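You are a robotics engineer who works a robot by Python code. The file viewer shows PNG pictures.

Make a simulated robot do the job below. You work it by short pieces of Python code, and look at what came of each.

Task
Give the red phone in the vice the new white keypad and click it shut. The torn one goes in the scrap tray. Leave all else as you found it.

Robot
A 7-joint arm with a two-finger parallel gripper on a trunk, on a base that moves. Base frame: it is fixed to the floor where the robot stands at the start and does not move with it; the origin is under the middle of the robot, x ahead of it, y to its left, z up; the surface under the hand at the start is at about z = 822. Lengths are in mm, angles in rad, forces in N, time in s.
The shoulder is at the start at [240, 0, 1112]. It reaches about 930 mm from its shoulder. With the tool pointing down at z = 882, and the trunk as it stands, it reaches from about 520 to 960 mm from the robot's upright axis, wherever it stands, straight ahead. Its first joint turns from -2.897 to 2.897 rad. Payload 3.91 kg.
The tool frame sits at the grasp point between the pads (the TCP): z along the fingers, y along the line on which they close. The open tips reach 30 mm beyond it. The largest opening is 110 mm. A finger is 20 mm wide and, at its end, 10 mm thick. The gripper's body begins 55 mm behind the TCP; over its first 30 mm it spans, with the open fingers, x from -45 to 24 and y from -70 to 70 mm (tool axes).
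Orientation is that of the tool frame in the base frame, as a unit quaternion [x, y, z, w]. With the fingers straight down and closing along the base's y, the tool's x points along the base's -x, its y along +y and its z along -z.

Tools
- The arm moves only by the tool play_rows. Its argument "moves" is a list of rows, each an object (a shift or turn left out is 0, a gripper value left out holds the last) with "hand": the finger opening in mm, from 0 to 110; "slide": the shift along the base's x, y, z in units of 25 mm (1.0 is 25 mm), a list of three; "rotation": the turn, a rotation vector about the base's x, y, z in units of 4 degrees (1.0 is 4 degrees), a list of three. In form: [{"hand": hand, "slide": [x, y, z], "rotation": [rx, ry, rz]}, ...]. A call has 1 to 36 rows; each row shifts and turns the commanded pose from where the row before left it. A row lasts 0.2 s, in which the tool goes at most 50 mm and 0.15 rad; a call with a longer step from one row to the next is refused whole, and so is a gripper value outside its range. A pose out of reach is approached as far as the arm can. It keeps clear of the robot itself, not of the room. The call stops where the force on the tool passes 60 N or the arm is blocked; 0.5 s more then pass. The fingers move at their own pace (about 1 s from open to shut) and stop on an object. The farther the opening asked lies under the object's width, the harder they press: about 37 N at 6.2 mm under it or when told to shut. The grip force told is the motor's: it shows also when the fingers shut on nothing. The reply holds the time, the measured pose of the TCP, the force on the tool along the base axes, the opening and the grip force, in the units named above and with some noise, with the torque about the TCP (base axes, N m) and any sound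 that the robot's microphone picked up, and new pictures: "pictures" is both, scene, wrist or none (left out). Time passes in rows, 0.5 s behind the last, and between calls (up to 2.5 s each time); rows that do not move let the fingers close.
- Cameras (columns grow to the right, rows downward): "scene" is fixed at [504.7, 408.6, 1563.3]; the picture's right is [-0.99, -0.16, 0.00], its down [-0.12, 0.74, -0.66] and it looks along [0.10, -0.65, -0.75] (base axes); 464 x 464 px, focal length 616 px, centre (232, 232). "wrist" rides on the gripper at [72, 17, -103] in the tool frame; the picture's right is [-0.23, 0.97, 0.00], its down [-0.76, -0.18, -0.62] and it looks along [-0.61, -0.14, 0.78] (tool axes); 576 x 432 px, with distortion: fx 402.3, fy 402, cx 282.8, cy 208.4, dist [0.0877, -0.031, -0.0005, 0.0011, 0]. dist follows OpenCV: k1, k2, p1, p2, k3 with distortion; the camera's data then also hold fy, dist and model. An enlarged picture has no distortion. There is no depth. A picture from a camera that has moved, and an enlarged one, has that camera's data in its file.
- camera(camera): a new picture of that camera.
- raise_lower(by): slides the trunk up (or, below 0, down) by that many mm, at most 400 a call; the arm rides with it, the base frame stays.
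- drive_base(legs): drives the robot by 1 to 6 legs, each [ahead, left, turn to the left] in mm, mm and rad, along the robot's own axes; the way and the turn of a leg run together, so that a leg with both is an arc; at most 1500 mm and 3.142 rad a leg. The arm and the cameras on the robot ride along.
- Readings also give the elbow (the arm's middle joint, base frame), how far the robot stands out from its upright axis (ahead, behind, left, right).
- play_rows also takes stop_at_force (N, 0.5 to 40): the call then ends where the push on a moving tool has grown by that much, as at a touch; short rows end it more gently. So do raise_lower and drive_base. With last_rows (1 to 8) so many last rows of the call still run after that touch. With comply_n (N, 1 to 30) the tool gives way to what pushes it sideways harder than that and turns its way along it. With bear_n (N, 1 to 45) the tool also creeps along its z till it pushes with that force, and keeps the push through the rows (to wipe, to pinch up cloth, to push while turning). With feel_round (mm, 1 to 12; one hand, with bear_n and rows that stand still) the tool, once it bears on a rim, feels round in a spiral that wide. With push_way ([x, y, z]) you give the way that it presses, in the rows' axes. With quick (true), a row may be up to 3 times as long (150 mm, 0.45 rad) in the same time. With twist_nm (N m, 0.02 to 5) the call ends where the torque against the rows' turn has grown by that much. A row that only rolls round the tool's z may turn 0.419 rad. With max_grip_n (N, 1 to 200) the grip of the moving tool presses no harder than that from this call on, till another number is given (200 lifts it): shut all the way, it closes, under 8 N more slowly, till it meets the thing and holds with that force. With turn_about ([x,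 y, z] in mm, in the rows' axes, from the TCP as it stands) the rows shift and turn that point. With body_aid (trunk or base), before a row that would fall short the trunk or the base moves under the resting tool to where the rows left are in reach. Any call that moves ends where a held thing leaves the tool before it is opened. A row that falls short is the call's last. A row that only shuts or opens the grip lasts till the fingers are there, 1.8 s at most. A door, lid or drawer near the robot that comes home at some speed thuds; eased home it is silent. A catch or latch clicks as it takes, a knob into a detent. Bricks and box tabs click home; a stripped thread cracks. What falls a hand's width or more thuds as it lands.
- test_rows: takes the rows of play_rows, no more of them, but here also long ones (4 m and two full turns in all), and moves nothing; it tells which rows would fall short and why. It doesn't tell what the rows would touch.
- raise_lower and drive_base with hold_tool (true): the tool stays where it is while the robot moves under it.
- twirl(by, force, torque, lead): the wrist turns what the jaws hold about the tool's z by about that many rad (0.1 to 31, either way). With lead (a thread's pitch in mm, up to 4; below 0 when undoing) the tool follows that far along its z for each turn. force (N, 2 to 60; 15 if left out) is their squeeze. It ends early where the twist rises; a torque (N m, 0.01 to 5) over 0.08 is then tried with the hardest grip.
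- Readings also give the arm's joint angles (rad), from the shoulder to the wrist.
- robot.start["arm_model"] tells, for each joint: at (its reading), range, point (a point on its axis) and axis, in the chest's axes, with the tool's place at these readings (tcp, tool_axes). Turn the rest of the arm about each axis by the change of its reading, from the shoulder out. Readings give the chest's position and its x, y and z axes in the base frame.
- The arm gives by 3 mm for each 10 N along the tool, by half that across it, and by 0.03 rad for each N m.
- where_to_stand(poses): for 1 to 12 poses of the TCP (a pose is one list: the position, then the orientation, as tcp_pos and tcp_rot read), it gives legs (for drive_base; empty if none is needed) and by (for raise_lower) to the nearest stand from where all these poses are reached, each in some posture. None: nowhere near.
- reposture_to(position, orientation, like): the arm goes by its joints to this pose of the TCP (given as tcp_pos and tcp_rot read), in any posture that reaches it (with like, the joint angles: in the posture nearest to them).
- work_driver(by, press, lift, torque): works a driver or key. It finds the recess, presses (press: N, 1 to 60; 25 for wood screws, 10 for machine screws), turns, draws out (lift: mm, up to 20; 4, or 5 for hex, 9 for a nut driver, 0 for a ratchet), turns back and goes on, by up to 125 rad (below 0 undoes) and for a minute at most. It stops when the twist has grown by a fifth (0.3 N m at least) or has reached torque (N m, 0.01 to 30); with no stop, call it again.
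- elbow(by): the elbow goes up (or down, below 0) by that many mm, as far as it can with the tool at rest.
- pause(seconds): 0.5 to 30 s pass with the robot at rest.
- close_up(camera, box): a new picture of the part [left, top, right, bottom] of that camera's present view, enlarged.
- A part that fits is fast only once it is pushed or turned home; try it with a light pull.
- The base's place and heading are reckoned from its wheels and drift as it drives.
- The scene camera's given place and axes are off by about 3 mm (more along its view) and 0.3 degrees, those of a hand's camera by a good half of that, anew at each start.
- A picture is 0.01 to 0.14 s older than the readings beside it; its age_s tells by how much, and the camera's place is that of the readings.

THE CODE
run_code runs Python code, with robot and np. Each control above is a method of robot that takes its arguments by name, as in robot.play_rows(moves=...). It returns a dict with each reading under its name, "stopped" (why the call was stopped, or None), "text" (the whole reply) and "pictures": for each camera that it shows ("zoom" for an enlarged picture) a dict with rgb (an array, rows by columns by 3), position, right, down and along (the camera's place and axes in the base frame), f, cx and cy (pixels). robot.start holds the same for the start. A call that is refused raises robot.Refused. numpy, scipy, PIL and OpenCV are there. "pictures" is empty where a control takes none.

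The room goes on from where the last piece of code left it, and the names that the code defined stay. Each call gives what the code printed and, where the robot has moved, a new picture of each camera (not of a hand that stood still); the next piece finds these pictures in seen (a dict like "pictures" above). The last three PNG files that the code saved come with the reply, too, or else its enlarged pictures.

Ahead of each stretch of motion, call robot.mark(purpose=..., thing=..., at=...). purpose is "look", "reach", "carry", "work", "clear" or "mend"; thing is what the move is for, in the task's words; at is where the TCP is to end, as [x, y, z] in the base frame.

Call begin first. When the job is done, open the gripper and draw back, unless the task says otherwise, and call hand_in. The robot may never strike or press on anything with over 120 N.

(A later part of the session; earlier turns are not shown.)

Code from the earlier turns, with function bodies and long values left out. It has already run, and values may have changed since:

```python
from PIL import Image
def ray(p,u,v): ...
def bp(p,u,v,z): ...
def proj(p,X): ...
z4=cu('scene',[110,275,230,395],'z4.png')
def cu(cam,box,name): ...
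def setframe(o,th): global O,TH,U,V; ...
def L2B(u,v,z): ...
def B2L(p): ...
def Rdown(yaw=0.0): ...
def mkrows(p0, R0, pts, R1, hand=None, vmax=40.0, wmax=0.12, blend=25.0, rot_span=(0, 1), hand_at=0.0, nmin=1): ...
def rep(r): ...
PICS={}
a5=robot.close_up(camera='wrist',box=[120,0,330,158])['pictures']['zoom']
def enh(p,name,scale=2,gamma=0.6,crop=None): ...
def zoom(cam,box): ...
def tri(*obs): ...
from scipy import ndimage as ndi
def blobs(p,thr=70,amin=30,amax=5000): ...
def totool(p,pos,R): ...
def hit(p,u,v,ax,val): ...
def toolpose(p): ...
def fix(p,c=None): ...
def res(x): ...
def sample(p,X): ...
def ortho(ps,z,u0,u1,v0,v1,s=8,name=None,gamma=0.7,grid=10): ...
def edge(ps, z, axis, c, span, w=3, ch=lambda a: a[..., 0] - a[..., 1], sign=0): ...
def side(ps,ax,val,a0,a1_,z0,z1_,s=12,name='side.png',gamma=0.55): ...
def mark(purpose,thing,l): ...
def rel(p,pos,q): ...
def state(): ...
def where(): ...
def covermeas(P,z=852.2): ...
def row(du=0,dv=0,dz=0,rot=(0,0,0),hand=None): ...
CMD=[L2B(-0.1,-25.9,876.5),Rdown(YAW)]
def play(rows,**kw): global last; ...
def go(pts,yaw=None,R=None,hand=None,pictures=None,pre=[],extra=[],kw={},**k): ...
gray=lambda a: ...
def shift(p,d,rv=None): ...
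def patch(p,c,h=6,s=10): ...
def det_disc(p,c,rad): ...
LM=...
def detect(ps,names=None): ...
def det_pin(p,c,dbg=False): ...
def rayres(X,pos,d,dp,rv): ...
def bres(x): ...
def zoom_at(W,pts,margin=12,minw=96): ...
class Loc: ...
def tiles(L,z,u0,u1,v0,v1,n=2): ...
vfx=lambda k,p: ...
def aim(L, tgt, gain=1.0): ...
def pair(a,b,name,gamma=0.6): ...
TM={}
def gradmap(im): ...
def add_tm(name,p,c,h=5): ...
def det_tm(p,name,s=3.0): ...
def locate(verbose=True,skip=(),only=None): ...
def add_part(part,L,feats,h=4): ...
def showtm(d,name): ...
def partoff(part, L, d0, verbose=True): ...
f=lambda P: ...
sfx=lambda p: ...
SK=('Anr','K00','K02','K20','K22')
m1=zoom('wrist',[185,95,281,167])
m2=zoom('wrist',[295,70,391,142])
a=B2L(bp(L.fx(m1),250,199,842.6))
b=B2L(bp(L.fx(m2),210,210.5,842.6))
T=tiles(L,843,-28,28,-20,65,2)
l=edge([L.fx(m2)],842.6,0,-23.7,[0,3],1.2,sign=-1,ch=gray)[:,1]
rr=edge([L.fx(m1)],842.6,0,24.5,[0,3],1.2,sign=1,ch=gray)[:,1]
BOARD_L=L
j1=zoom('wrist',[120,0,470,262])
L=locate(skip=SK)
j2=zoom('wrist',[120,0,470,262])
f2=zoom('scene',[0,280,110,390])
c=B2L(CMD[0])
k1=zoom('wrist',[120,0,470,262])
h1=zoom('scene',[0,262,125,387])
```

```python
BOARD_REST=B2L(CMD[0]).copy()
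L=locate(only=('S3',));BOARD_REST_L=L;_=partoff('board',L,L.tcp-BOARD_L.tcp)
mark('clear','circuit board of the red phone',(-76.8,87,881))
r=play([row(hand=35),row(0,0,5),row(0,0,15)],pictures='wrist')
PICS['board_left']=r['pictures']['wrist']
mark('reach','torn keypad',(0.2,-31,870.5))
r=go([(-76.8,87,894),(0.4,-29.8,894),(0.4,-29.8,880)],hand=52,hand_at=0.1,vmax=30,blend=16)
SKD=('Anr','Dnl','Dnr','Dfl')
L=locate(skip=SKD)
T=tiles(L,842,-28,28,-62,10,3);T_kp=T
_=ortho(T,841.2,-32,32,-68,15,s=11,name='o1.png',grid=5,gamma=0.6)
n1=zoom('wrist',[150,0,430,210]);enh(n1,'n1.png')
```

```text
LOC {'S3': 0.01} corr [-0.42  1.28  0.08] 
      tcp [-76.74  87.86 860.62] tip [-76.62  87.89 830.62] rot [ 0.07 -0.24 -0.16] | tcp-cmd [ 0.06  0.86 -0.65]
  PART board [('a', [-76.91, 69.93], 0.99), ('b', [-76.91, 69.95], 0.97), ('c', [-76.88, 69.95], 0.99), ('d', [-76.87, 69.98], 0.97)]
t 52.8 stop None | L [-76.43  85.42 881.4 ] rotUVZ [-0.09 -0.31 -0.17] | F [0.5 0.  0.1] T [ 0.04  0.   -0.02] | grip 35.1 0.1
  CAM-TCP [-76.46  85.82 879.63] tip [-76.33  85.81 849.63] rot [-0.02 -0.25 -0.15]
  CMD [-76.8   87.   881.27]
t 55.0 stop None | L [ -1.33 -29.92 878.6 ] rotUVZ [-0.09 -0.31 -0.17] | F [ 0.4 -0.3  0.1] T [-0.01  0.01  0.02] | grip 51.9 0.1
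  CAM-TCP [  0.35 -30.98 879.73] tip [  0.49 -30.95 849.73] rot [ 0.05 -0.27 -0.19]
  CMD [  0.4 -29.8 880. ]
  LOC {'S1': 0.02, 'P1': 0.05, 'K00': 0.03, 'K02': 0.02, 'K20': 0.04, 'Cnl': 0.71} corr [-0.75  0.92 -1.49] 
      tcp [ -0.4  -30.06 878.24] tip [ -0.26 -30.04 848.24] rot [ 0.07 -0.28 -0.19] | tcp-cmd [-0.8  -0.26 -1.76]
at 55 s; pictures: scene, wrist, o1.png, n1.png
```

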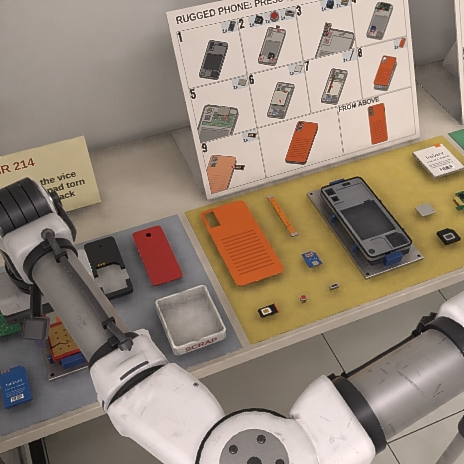

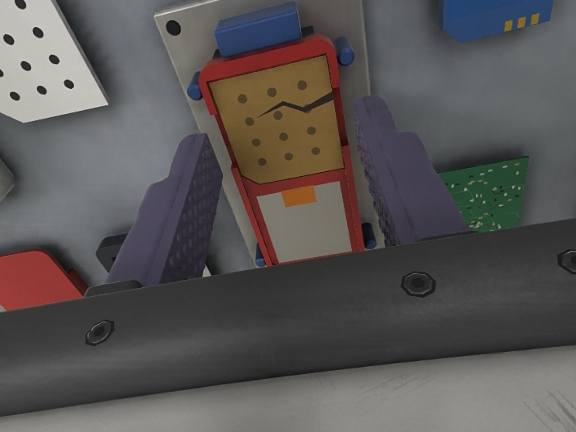

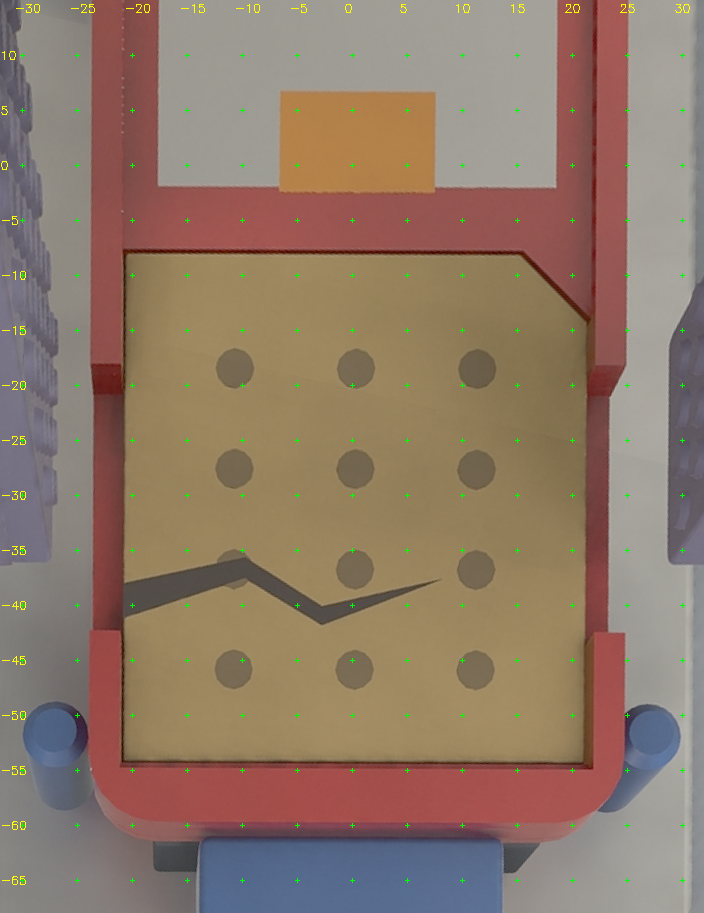

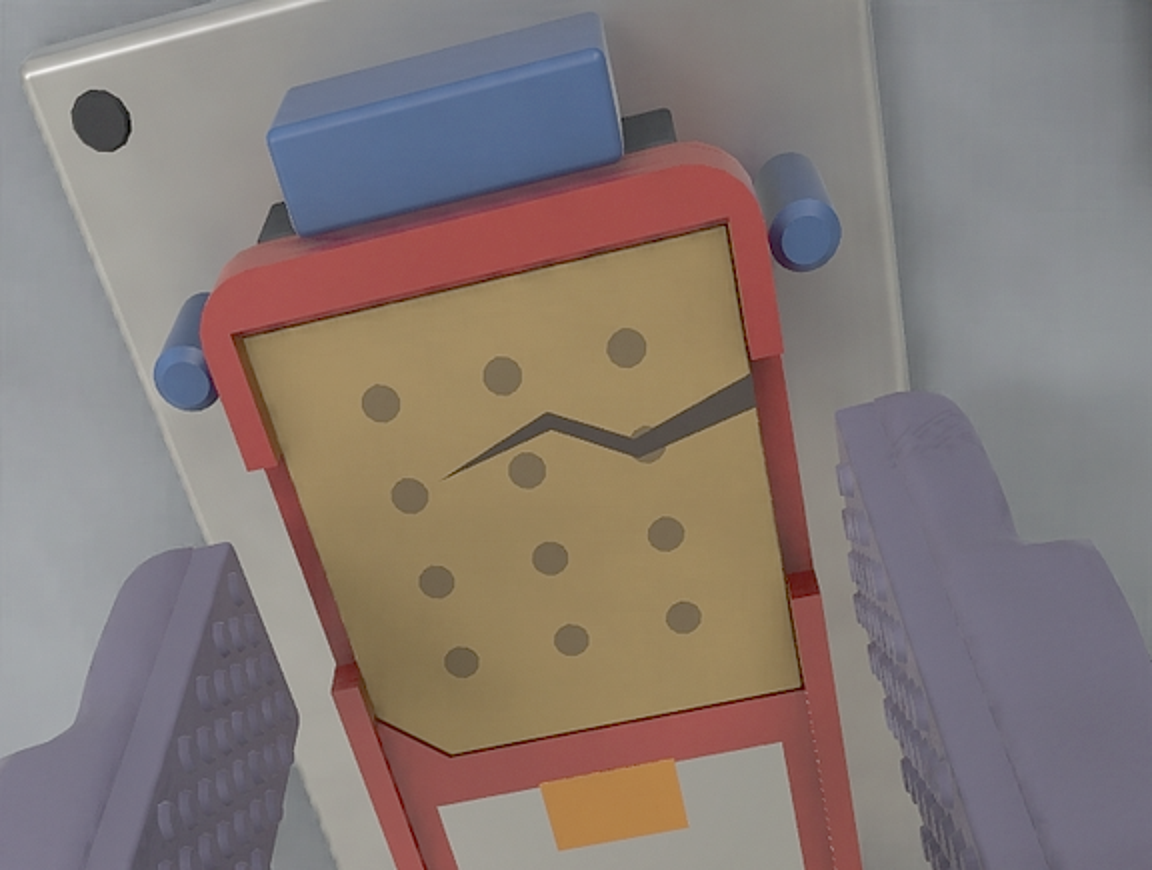

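```python
TM.pop('Cnl');TM.pop('Anr');TM.pop('Dfl')
cam=B2L(L.W['position'])
l=edge(T,842.6,0,-23.7,[-47,-45,-12,-5,3],1.2,sign=1)[:,1];rr=edge(T,842.6,0,24.5,[-47,-45,-12,-5,3],1.2,sign=-1)[:,1];print(l,rr,rr-l)
ztop=cam[2]-(cam[2]-842.6)*48/np.mean(rr-l);print('shell top',ztop,cam)
l=edge(T,838.3,0,-23.7,[-38,-31,-25],1.2,sign=1)[:,1];rr=edge(T,838.3,0,24.5,[-38,-31,-25],1.2,sign=-1)[:,1];print(l,rr,rr-l)
print('floor',cam[2]-(cam[2]-838.3)*48/np.mean(rr-l))
def dots(L,c,z,thr=12):
    out={}
    for i in range(3):
        for j in range(4):
            x=np.array([c[0]+11*(i-1),c[1]-9.1*j,z])
            uv=proj(L.W,L2B(*x))[0]
            if not(3<uv[0]<573 and 3<uv[1]<260): continue
            im,uu,vv=patch(L.zoom([x],minw=120),x,h=4.2);g=im.mean(2)
            if np.isnan(g).any(): continue
            lo,hi=np.percentile(g,4),np.percentile(g,70)
            lab,n=ndi.label(g<(lo+hi)/2)
            for k in range(1,n+1):
                m=lab==k
                if abs(m.sum()/100/(np.pi*1.7**2)-1)<0.15 and np.ptp(uu[m])<3.9 and np.ptp(vv[m])<3.9: out[(i,j)]=(uu[m].mean(),vv[m].mean())
    G=np.array([complex(11*(i-1),-9.1*(j-1.5)) for i,j in out]);X=np.array([complex(*v) for v in out.values()])
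    a,b=np.linalg.lstsq(np.stack([G,np.ones(len(G))],1),X,rcond=None)[0]
    cam=B2L(L.W['position']);zz=cam[2]-(cam[2]-z)/abs(a);cen=cam[:2]+(np.array([b.real,b.imag])-cam[:2])/abs(a)
    print('  DOTS n',len(G),'centre at plane',np.round([b.real,b.imag],2),'yaw',round(np.rad2deg(np.angle(a)),2),'scale',round(abs(a),4),'-> centre',cen.round(2),'z',round(zz,2),'res',np.abs(a*G+b-X).max().round(2))
    return np.r_[cen,zz,np.rad2deg(np.angle(a))]
OLD=dots(L,(0.3,-18.5),841.2)
```

```text
[-23.85 -23.8  -23.7  -23.65 -23.6 ] [24.4  24.4  24.55 24.6  24.65] [48.25 48.2  48.25 48.25 48.25]
shell top 843.2856897094689 [ -17.4   -101.781  980.424]
[-23.7  -23.7  -23.65] [24.15 24.2  24.25] [47.85 47.9  47.9 ]
floor 837.9537189623311
  DOTS n 11 centre at plane [  0.31 -32.21] yaw -0.25 scale 1.0016 -> centre [  0.29 -32.32] z 841.42 res 0.03
at 55 s; pictures: 367_zoom.png, 368_zoom.png, 369_zoom.png
```

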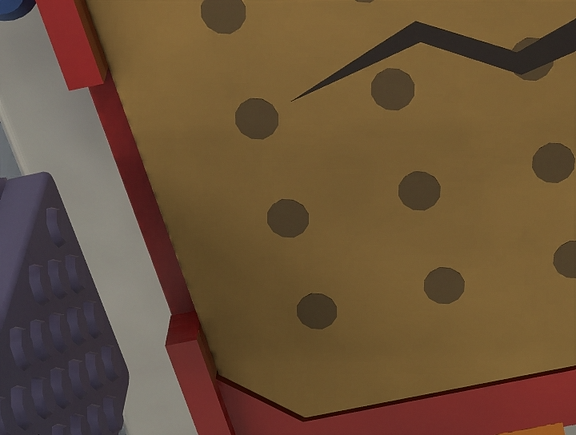

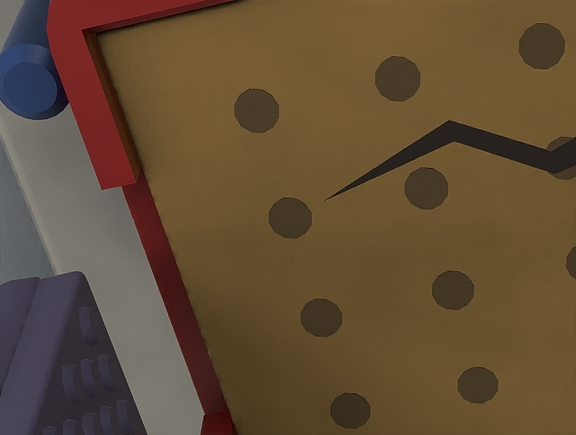

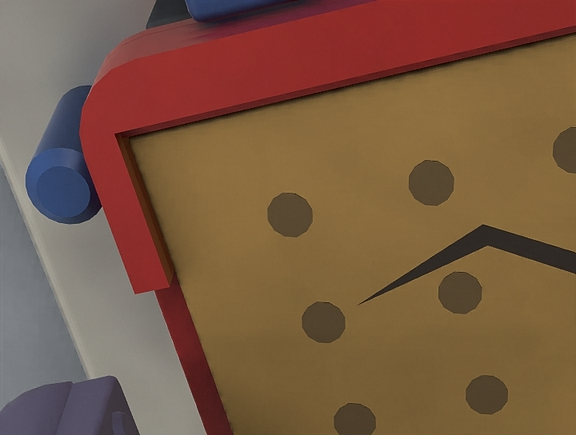

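```python
CMD[0][2]+=L.tcp[2]-B2L(CMD[0])[2]
r=go([aim(L,(0.2,-31,870.5),0.8)],vmax=3,hand=47,kw=dict(stop_at_force=4))
L=locate(skip=SKD)
n2=zoom('wrist',[150,0,430,210]);enh(n2,'n1.png')
```

```text
t 56.2 stop None | L [  0.26 -31.35 870.9 ] rotUVZ [-0.09 -0.31 -0.17] | F [-0.  -0.4  0. ] T [0.01 0.   0.  ] | grip 46.9 0.1
  CAM-TCP [  0.7  -29.52 871.76] tip [  0.82 -29.48 841.76] rot [ 0.09 -0.23 -0.21]
  CMD [  0.73 -30.81 870.5 ]
  LOC {'S1': 0.02, 'P1': 0.05, 'K00': 0.01, 'K02': 0.03, 'K20': 0.02} corr [-0.6  -1.13  0.23] 
      tcp [  0.1  -30.65 872.  ] tip [  0.22 -30.6  842.  ] rot [ 0.08 -0.24 -0.2 ] | tcp-cmd [-0.63  0.16  1.5 ]
at 56 s; pictures: scene, wrist, n1.png
```

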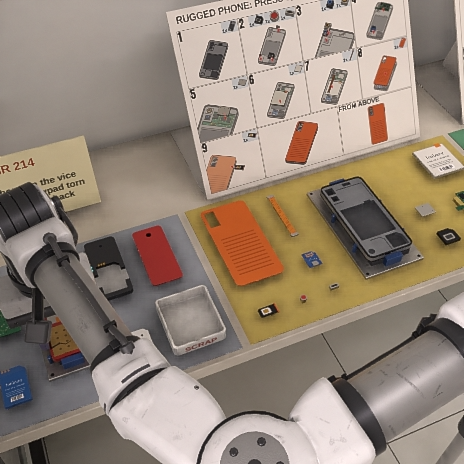

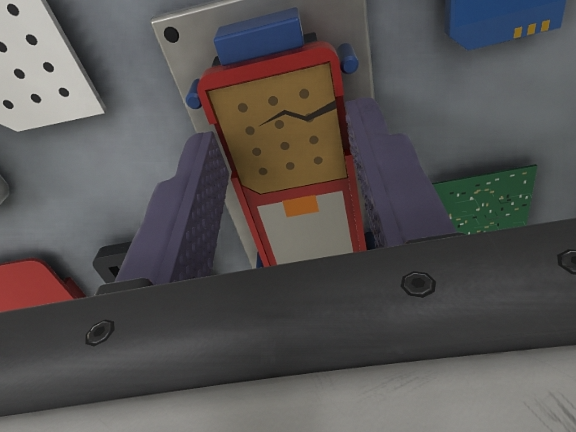

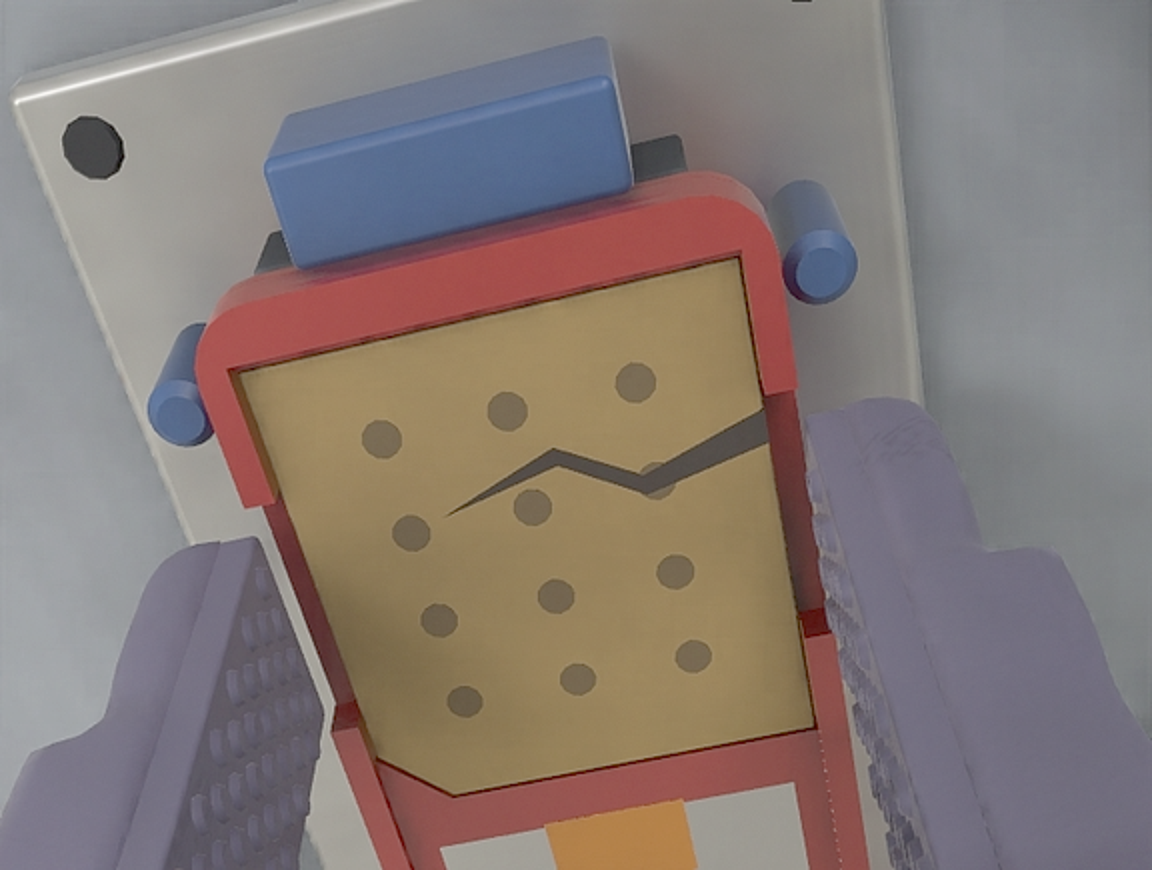

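```python
CMD[0][2]+=1.5
r=play([row(0,0,-0.7),row(0,0,-0.7),row(hand=0),row(),row()],max_grip_n=15)
L=locate(skip=SKD);KP_L=L;KP_CMD=B2L(CMD[0]).copy()
_=dots(L,(0.3,-18.5),841.2)
j1=zoom('wrist',[150,0,430,210]);enh(j1,'n1.png')
```

```text
t 57.7 stop None | L [ -0.19 -33.42 870.7 ] rotUVZ [-0.09 -0.31 -0.17] | F [-0.2  0.1  0. ] T [-0.01 -0.01  0.  ] | grip 41.4 13.3
    mean force: [0.19, -0.02, 0.1]
  CAM-TCP [ -0.53 -32.17 869.64] tip [ -0.42 -32.18 839.64] rot [-0.01 -0.23 -0.09]
  CMD [  0.73 -30.81 870.6 ]
  LOC {'S1': 0.06, 'P1': 0.05, 'K00': 0.02, 'K02': 0.02, 'K20': 0.05} corr [0.27 0.8  0.42] 
      tcp [ -0.27 -31.37 870.06] tip [ -0.15 -31.38 840.06] rot [-0.01 -0.23 -0.12] | tcp-cmd [-1.   -0.56 -0.54]
  DOTS n 11 centre at plane [  0.03 -32.4 ] yaw -0.29 scale 1.0 -> centre [  0.03 -32.4 ] z 841.21 res 0.02
at 58 s; pictures: scene, wrist, n1.png
```

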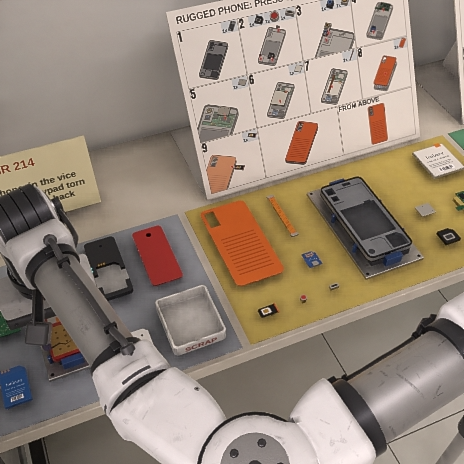

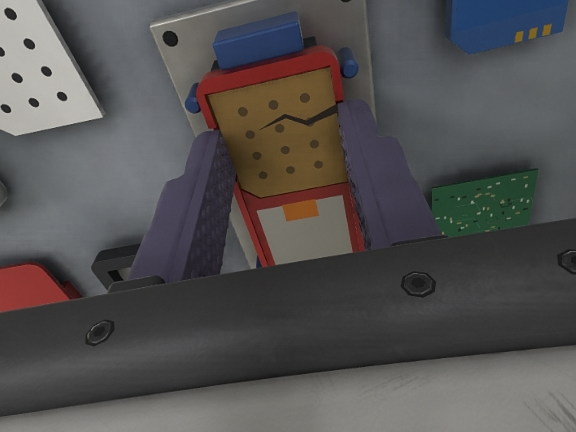

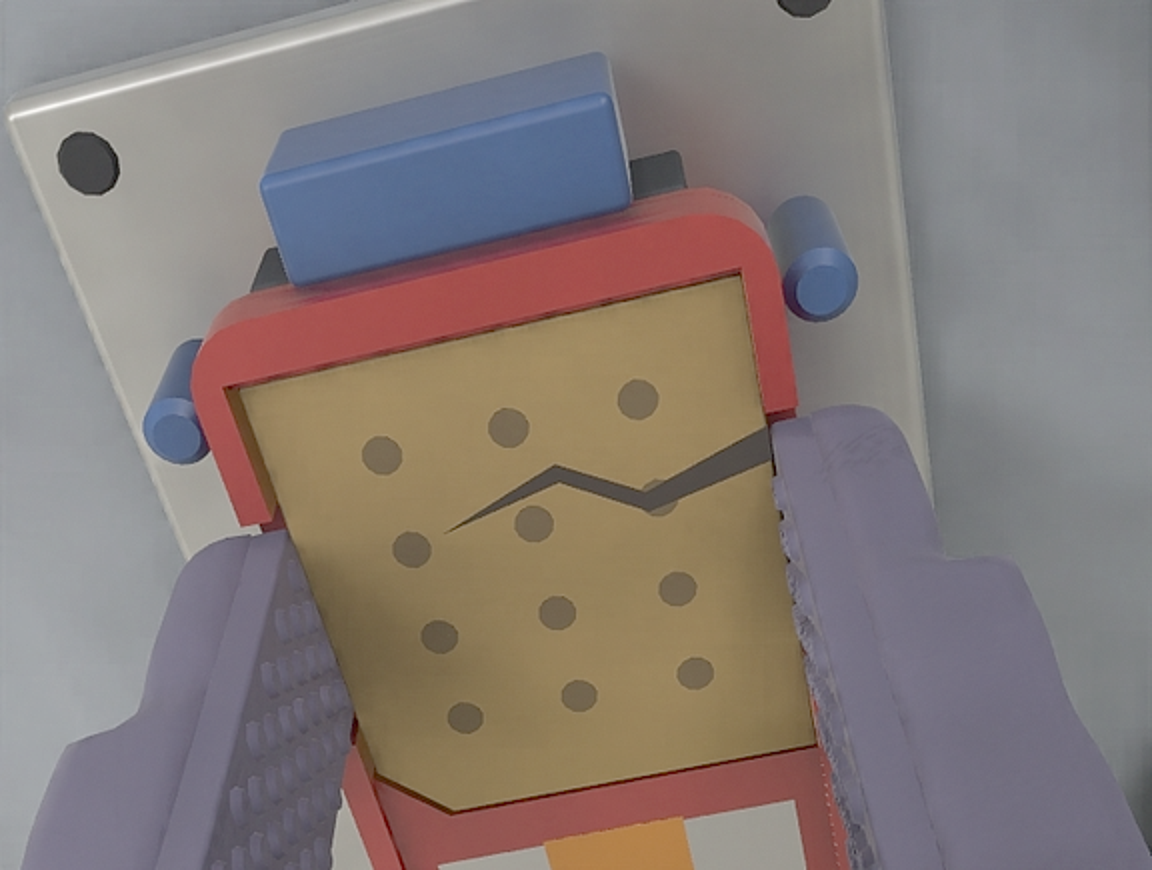

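```python
ims=[ortho([vfx('a',a5)],840,120,220,-115,-5,s=5.5),ortho([sfx(z4)],840,120,220,-115,-5,s=5.5)]
Image.fromarray(np.concatenate(ims,1)).save('o1.png')
# finger outline in the tool frame (near face, x=+9.6)
t=totool(fix(j1),*toolpose(j1))
for u,v in [(778,420),(880,412),(912,465),(945,555),(1012,562),(1060,680),(1150,840)]: print(hit(t,u/2,v/2,0,9.6).round(1))
for u,v in [(290,530),(200,555),(160,650),(135,720),(75,745),(25,860)]: print(hit(t,u/2,v/2,0,9.6).round(1))
```

```text
[ 9.6 21.9 30.2]
[ 9.6 30.1 27.5]
[ 9.6 30.9 17.3]
[ 9.6 30.8  3. ]
[ 9.6 34.8  0.2]
[  9.6  34.5 -14.7]
[  9.6  35.4 -31. ]
[  9.6 -21.1  29.6]
[  9.6 -29.3  28.6]
[  9.6 -30.1  13.1]
[  9.6 -30.2   3.1]
[  9.6 -34.6   1.3]
[  9.6 -35.1 -12.4]
at 58 s; pictures: o1.png
```

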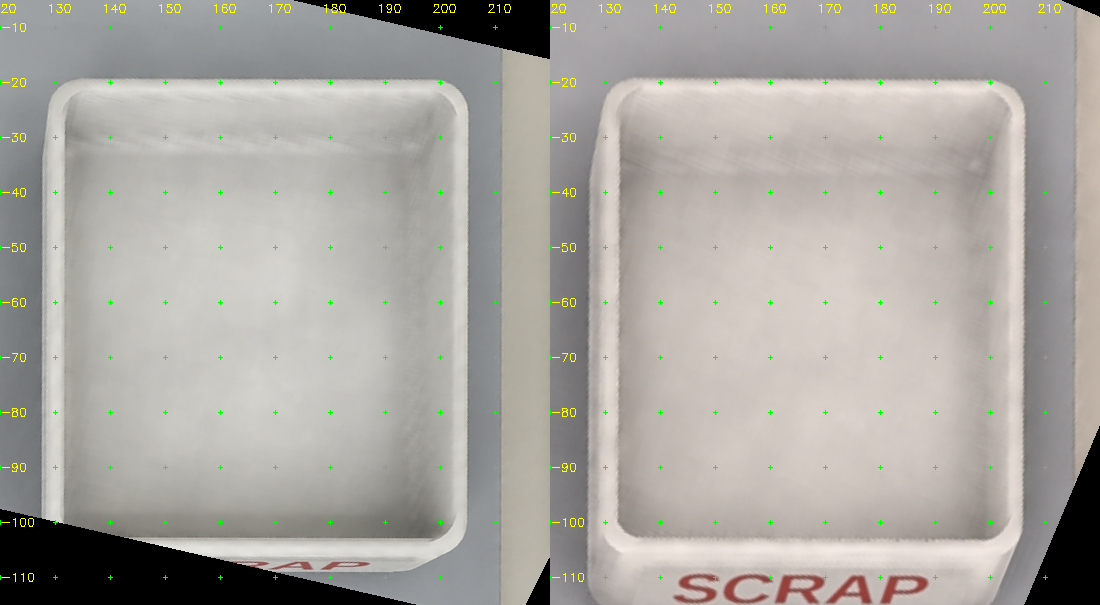

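```python
mark('carry','torn keypad',(167,-62.5,857.5))
r=play([row(0,0,2)]*2+[row(0,0,3)]*2,stop_at_force=10)
if not r['stopped']:
    c=B2L(CMD[0])
    r=go([(c[0],c[1],892),(167.4,-62,892),(167.4,-62,877)],vmax=32,blend=18,extra=[row()])
    L=locate(only=('K00','K02','K20','K22'))
    _=ortho(tiles(L,840,125,210,-105,-18,2),840,55,220,-115,-5,s=6,name='o1.png')
    h1=zoom('scene',[22,285,112,375]);enh(h1,'h1.png')
    NEW=dots(L,(85.4,-61.8),831.7)
```

```text
t 58.9 stop None | L [ -0.12 -31.59 880.6 ] rotUVZ [ 0.01 -0.26 -0.17] | F [0.2 0.2 0.5] T [-0.01 -0.01  0.  ] | grip 41.4 14.1
  CAM-TCP [  0.58 -31.56 880.74] tip [  0.73 -31.5  850.74] rot [ 0.13 -0.29 -0.15]
  CMD [  0.73 -30.81 880.6 ]
t 60.9 stop None | L [167.91 -63.61 876.8 ] rotUVZ [-0.04 -0.16 -0.17] | F [ 0.5 -0.9 -0.6] T [ 0.03 -0.03 -0.02] | grip 41.4 14.0
  CAM-TCP [167.82 -62.57 875.99] tip [167.93 -62.55 845.99] rot [ 0.04 -0.2  -0.1 ]
  CMD [167.4 -62.  877. ]
  LOC {'K00': 0.01, 'K02': 0.02, 'K20': 0.02, 'K22': 0.01} corr [-0.15 -0.13  0.27] 
      tcp [167.68 -62.69 876.25] tip [167.78 -62.67 846.25] rot [ 0.04 -0.2  -0.1 ] | tcp-cmd [ 0.28 -0.69 -0.75]
  DOTS n 8 centre at plane [ 85.35 -75.51] yaw -0.15 scale 1.0005 -> centre [ 85.38 -75.54] z 831.77 res 0.02
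at 61 s; pictures: scene, wrist, o1.png, h1.png
```

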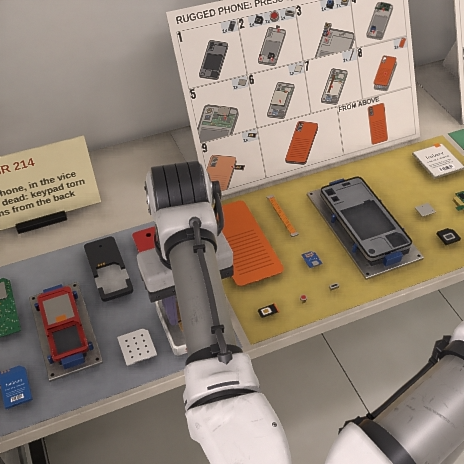

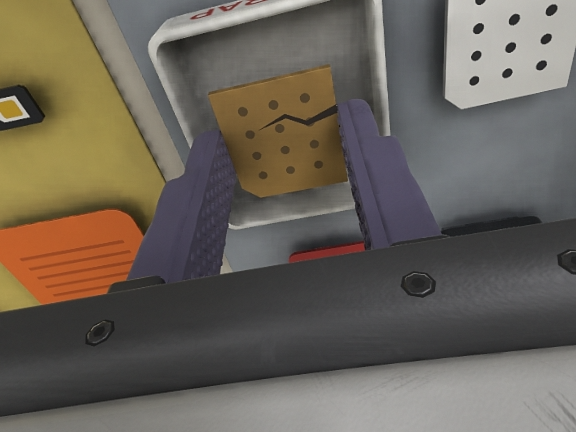

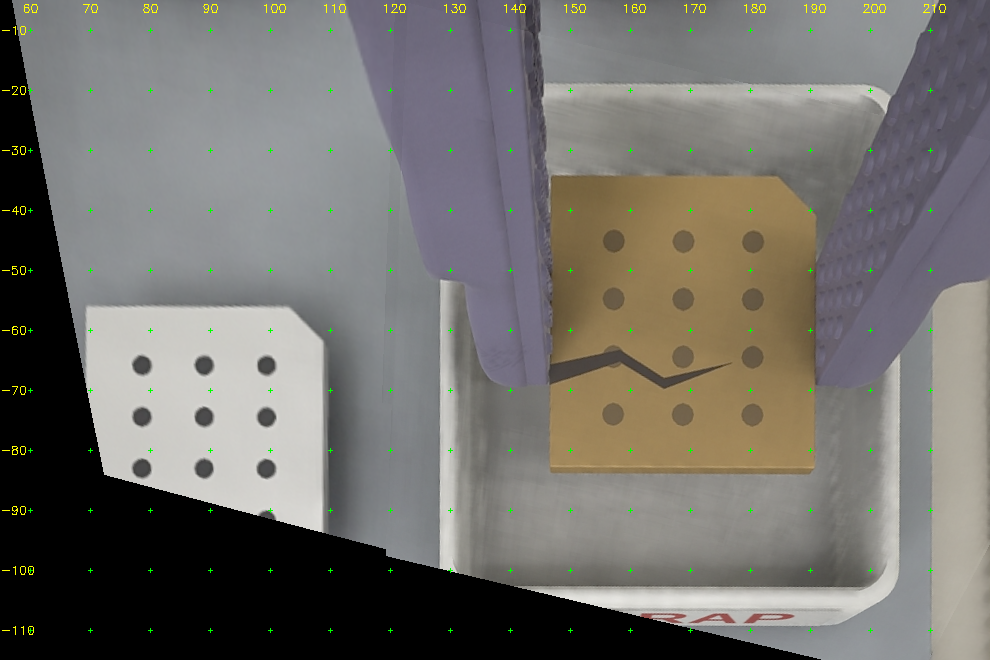

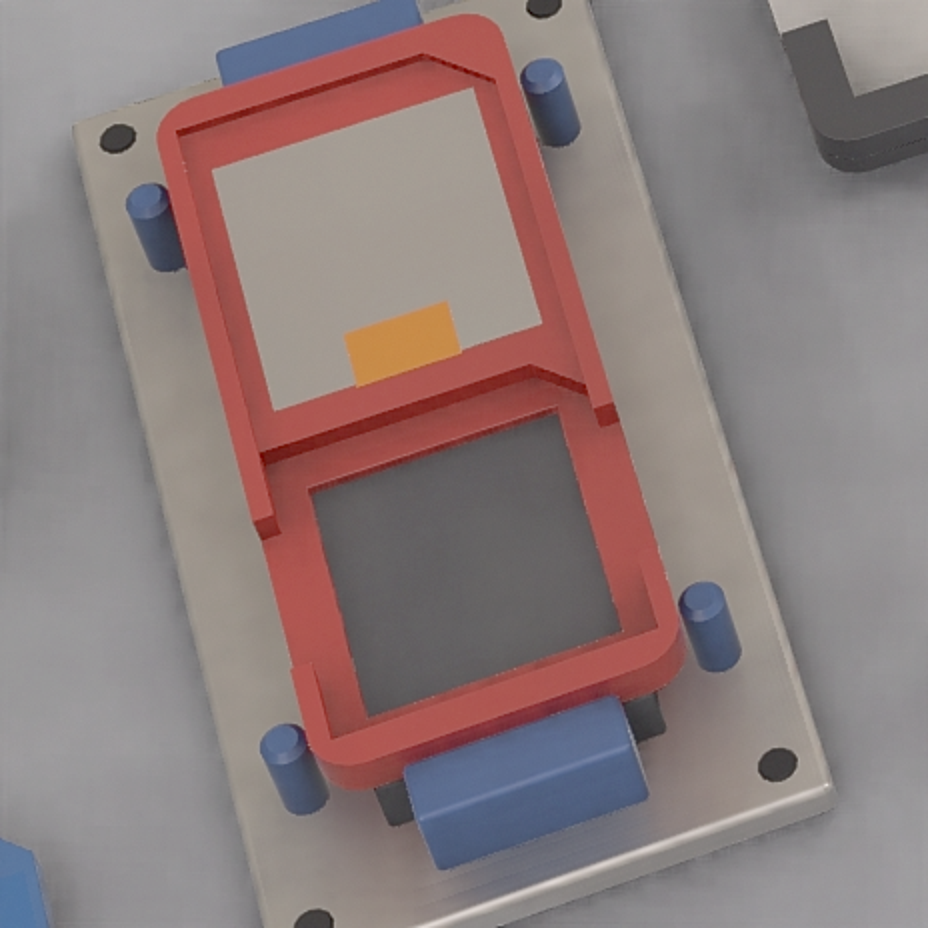

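```python
r=go([(166.1,-62,871),(166.1,-62,861)],vmax=5,blend=2,extra=[row(0,0,-1.2)]*6,kw=dict(stop_at_force=2.5))
L=locate(only=('K00','K02','K20','K22'))
n2=zoom('wrist',[120,0,470,262]);enh(n2,'n1.png')
```

```text
t 63.6 stop stopped in row 11: the force on the tool changed by as much as was asked; the commanded pose now lies on the row's line, as far along as the tool got | L [164.09 -61.61 858.1 ] rotUVZ [ 0.06 -0.1  -0.17] | F [-0.6  0.2  0.4] T [-0.01 -0.01 -0.02] | grip 41.4 14.0
    stopped in row 11: the force on the tool changed by as much as was asked; the commanded pose now lies on the row's line, as far along as the tool got
  CAM-TCP [164.93 -62.27 857.74] tip [165.07 -62.24 827.74] rot [ 0.06 -0.26 -0.19]
  CMD [166.1  -62.   857.92]
  LOC {'K00': 0.01, 'K20': 0.01, 'K22': 0.03} corr [0.28 0.21 0.12] 
      tcp [165.21 -62.06 857.86] tip [165.35 -62.02 827.86] rot [ 0.07 -0.26 -0.19] | tcp-cmd [-0.89 -0.06 -0.06]
at 64 s; pictures: scene, wrist, n1.png
```

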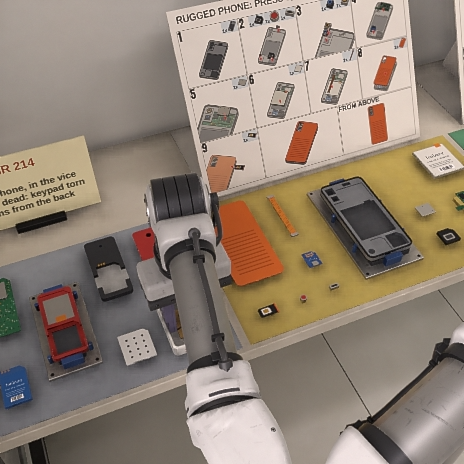

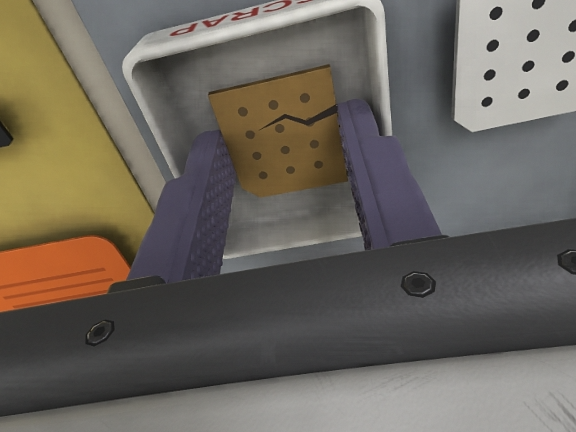

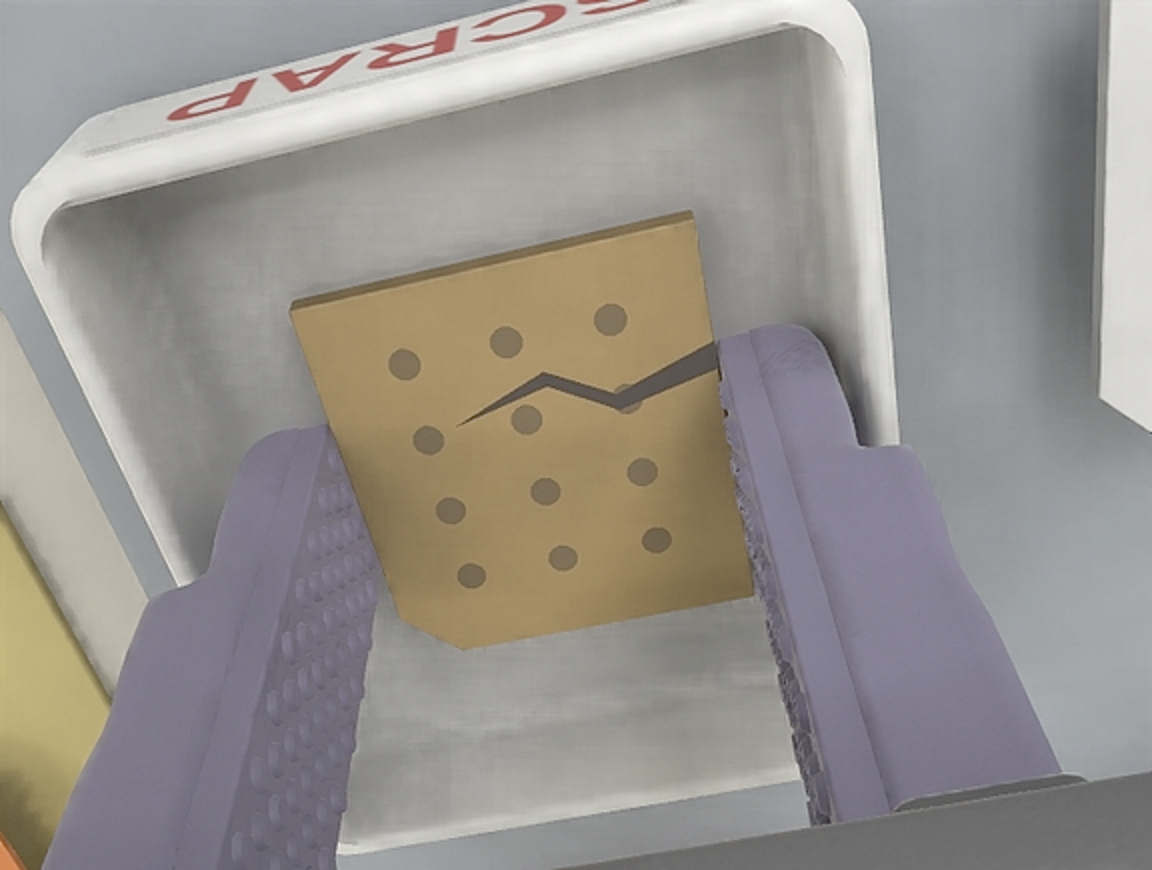

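```python
mark('clear','torn keypad',(166.1,-62,880))
r=play([row(hand=45.5),row(0.4,0,6),row(0,0,15)])
mark('reach','new white keypad',(85.2,-74.2,860.9))
r=go([(166.5,-62,886),(85.8,-73.8,886),(85.8,-73.8,868)],hand=50,hand_at=0.1,vmax=22,blend=13,extra=[row()])
L=locate(only=('K00','K02','K20','K22','S1'))
NEW=dots(L,(85.4,-61.8),831.7)
n2=zoom('wrist',[120,0,470,262]);enh(n2,'n1.png',scale=1,gamma=1)
```

```text
t 65.1 stop None | L [165.16 -62.74 878.6 ] rotUVZ [ 0.11 -0.2  -0.17] | F [-0.2  0.5  0.5] T [ 0.   -0.01 -0.01] | grip 47.0 0.0
  CAM-TCP [165.84 -61.78 878.51] tip [165.95 -61.75 848.51] rot [ 0.05 -0.2  -0.11]
  CMD [166.5  -62.   878.92]
t 66.7 stop None | L [ 84.19 -73.52 869.5 ] rotUVZ [ 0.11 -0.2  -0.17] | F [-0.3  0.3  0.4] T [ 0.   -0.01 -0.02] | grip 49.7 0.1
  CAM-TCP [ 85.22 -72.48 868.7 ] tip [ 85.4  -72.52 838.7 ] rot [-0.07 -0.33 -0.14]
  CMD [ 85.8 -73.8 868. ]
  LOC {'S1': 0.05, 'K00': 0.02, 'K02': 0.02, 'K20': 0.02, 'K22': 0.03} corr [-0.32 -0.22 -0.02] 
      tcp [ 84.9  -72.7  868.68] tip [ 85.08 -72.74 838.68] rot [-0.07 -0.33 -0.15] | tcp-cmd [-0.9   1.1   0.68]
  DOTS n 12 centre at plane [ 85.33 -75.51] yaw -0.13 scale 1.001 -> centre [ 85.31 -75.58] z 831.84 res 0.01
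at 67 s; pictures: scene, wrist, n1.png
```

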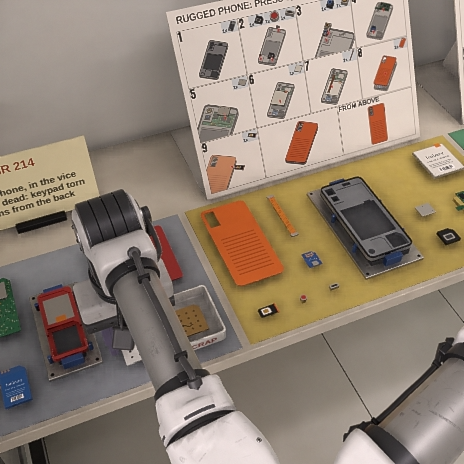

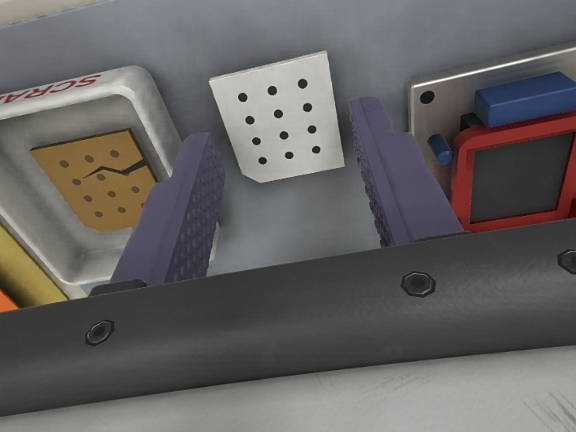

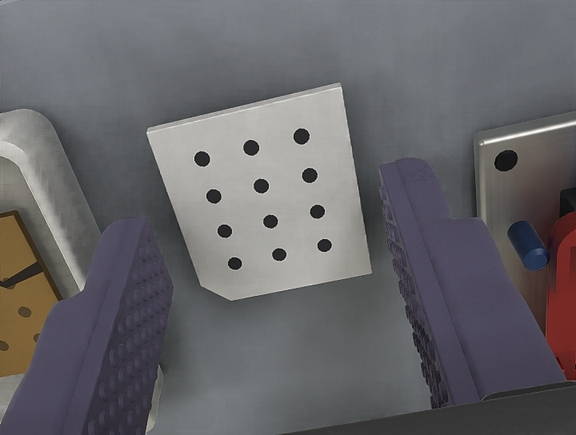

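```python
r=go([aim(L,(85.15,-74.3,860.9),0.7)],vmax=3,extra=[row()],kw=dict(stop_at_force=4))
L=locate(only=('K00','K02','K20','K22','S1'))
Image.fromarray(np.zeros((8,8,3),np.uint8)).save('blank.png')
```

```text
t 67.9 stop None | L [ 84.01 -76.11 860.7 ] rotUVZ [ 0.06 -0.1  -0.17] | F [-0.4 -0.7  0.6] T [0.03 0.02 0.02] | grip 49.7 0.1
  CAM-TCP [ 83.92 -75.29 860.2 ] tip [ 84.1  -75.29 830.2 ] rot [ 0.01 -0.34 -0.15]
  CMD [ 85.66 -75.04 860.43]
  LOC {'S1': 0.05, 'K00': 0.01, 'K02': 0.01, 'K20': 0.02, 'K22': 0.03} corr [ 0.88  0.38 -0.41] 
      tcp [ 84.79 -74.91 859.79] tip [ 84.97 -74.9  829.79] rot [ 0.01 -0.34 -0.16] | tcp-cmd [-0.86  0.14 -0.64]
at 68 s; pictures: scene, wrist, blank.png
```

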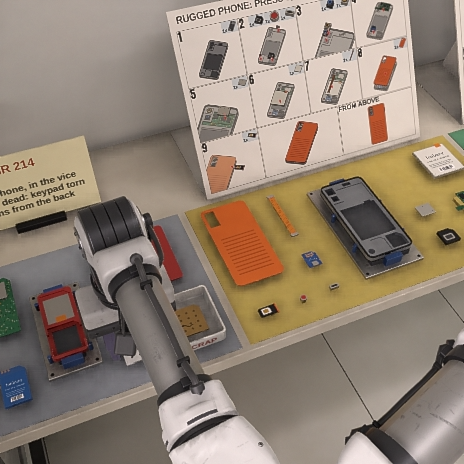

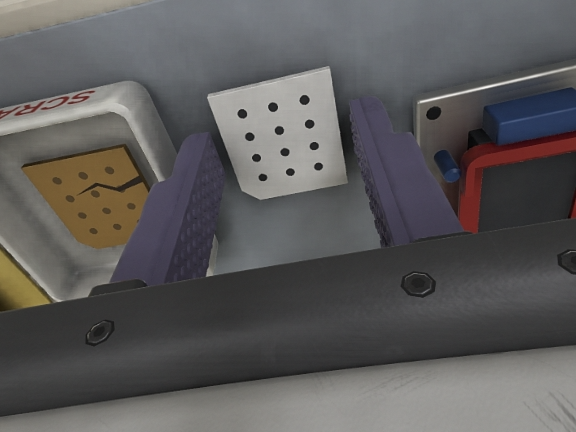

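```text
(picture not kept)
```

```python
r=play([row(0.1,0.4,1.1),row(hand=0),row(),row()],max_grip_n=15)
L=locate(only=('K00','K02','K20','K22','S1'))
NEW=dots(L,(85.4,-61.8),831.7);print('in hand',NEW[:3]-L.tip,NEW[3]-L.rot[2])
j1=zoom('wrist',[150,0,430,210]);enh(j1,'n1.png',scale=1,gamma=1)
```

```text
t 69.4 stop None | L [ 84.72 -75.14 861.5 ] rotUVZ [ 0.11 -0.2  -0.17] | F [ 0.3  0.1 -0.1] T [-0.02 -0.03  0.  ] | grip 41.2 12.2
    mean force: [0.29, 0.14, 0.05]
  CAM-TCP [ 84.73 -75.55 861.52] tip [ 84.83 -75.55 831.52] rot [-0.01 -0.19 -0.1 ]
  CMD [ 85.76 -74.64 861.53]
  LOC {'S1': 0.07, 'K00': 0.02, 'K02': 0.0, 'K20': 0.03, 'K22': 0.04} corr [ 0.32  1.02 -0.54] 
      tcp [ 85.05 -74.53 860.98] tip [ 85.15 -74.54 830.98] rot [-0.01 -0.19 -0.11] | tcp-cmd [-0.71  0.12 -0.54]
  DOTS n 12 centre at plane [ 85.32 -75.5 ] yaw -0.12 scale 1.0019 -> centre [ 85.29 -75.64] z 831.95 res 0.04
in hand [ 0.14  -1.102  0.968] -0.005671850613888543
at 69 s; pictures: scene, wrist, n1.png
```

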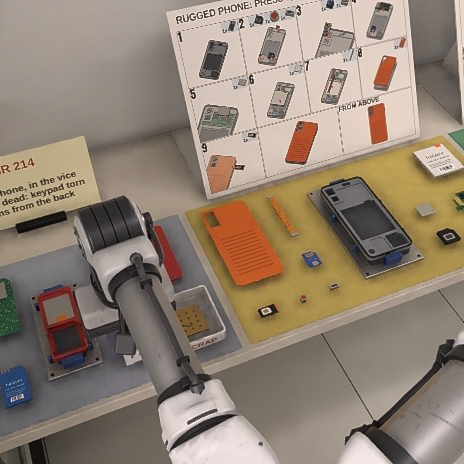

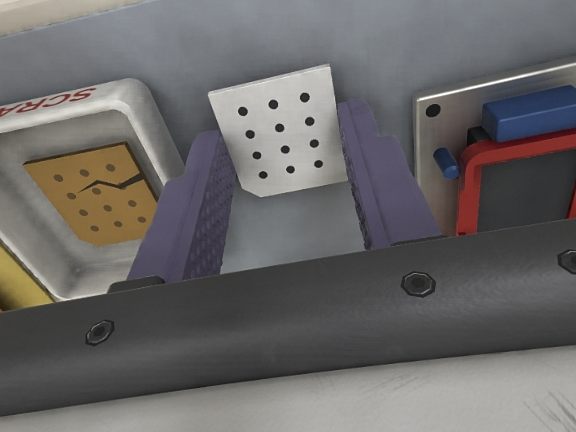

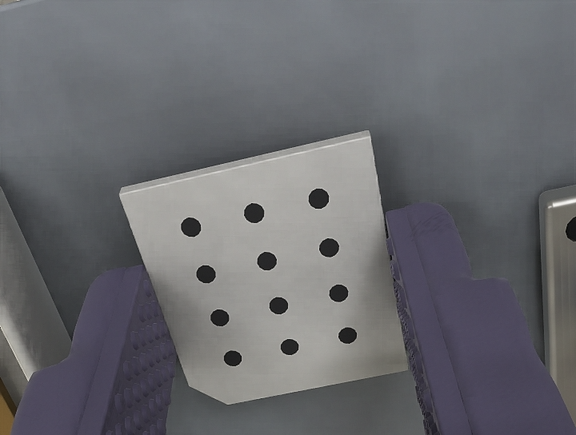

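```python
for n in ('K00','K02','K20','K22'): LM.pop(n)
mark('carry','new white keypad',(0.15,-31.25,870.3))
c=B2L(CMD[0])
r=go([(c[0],c[1],890),(0.85,-30.8,890),(0.85,-30.8,877.5)],yaw=-0.28,vmax=22,blend=14,extra=[row()])
L=locate(only=('S1','S2','P1'))
D=dots(L,(L.tip[0]+.14,L.tip[1]-1.1+13.65),L.tip[2]+0.97);print('err',D-OLD)
j1=zoom('wrist',[150,0,430,210]);enh(j1,'n1.png',scale=1,gamma=.8)
```

```text
t 71.3 stop None | L [ -0.36 -30.63 877.4 ] rotUVZ [ 0.11 -0.2  -0.17] | F [ 0.2 -0.2  0.5] T [ 0.01  0.   -0.02] | grip 41.2 12.0
  CAM-TCP [ -0.17 -30.39 876.61] tip [ -0.05 -30.37 846.61] rot [ 0.05 -0.23 -0.13]
  CMD [  0.85 -30.8  877.5 ]
  LOC {'S1': 0.01, 'P1': 0.02} corr [-0.63  0.94  0.86] 
      tcp [ -0.8  -29.46 877.47] tip [ -0.68 -29.43 847.47] rot [ 0.05 -0.22 -0.13] | tcp-cmd [-1.65  1.34 -0.03]
  DOTS n 12 centre at plane [ -0.54 -30.53] yaw -0.14 scale 1.0 -> centre [ -0.54 -30.54] z 848.45 res 0.04
err [-0.831  1.78   7.029  0.11 ]
at 71 s; pictures: scene, wrist, n1.png
```

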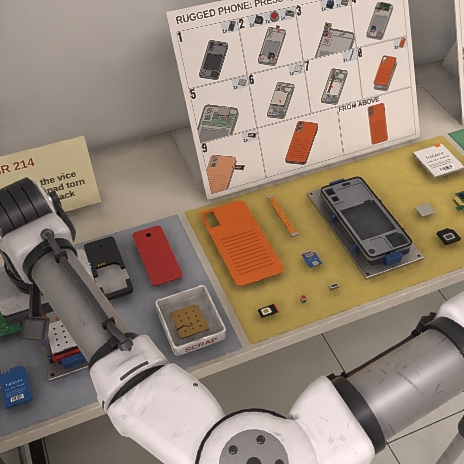

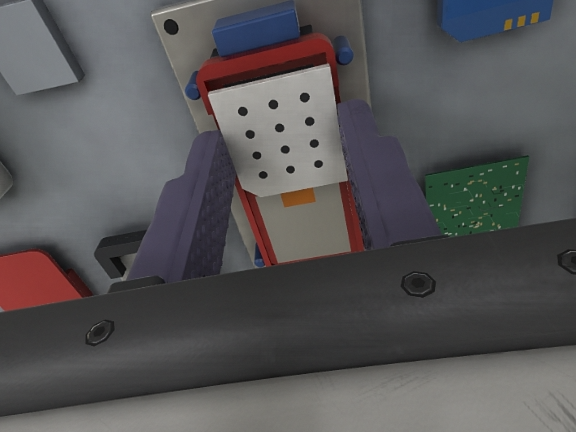

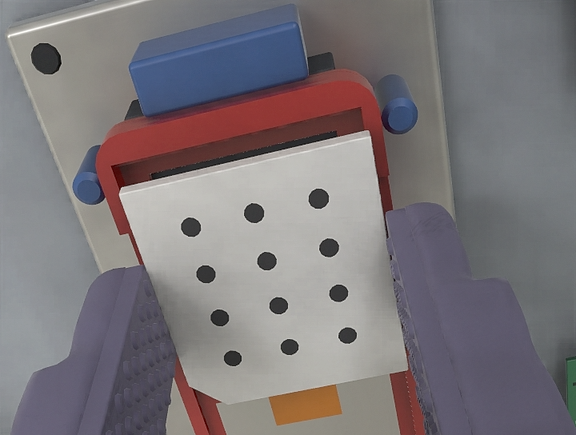

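```python
def kp_err():
    global L,D
    L=locate(only=('S1','S2','P1'))
    D=dots(L,(L.tip[0]+.14,L.tip[1]-1.1+13.65),L.tip[2]+0.97);print('  ERR',(D-OLD).round(2));return D-OLD
r=play([row(0.4,-0.8,-0.7,rot=(0,0,-0.04))]*2+[row()])
e=kp_err()
j1=zoom('wrist',[150,0,430,210]);enh(j1,'n1.png',scale=1,gamma=.8)
```

```text
t 72.2 stop None | L [  0.43 -32.4  875.6 ] rotUVZ [ 0.11 -0.2  -0.17] | F [0.1 0.3 0.1] T [-0.02  0.03 -0.01] | grip 41.2 11.3
  CAM-TCP [  1.25 -31.17 875.87] tip [  1.35 -31.16 845.87] rot [ 0.02 -0.19 -0.24]
  CMD [  1.65 -32.4  876.1 ]
  LOC {'S1': 0.05, 'P1': 0.05} corr [-0.4   0.09  0.06] 
      tcp [  0.85 -31.08 875.93] tip [  0.95 -31.07 845.93] rot [ 0.03 -0.19 -0.23] | tcp-cmd [-0.8   1.32 -0.17]
  DOTS n 12 centre at plane [  1.07 -32.16] yaw -0.25 scale 1.0 -> centre [  1.07 -32.16] z 846.9 res 0.03
  ERR [0.79 0.16 5.48 0.01]
at 72 s; pictures: scene, wrist, n1.png
```

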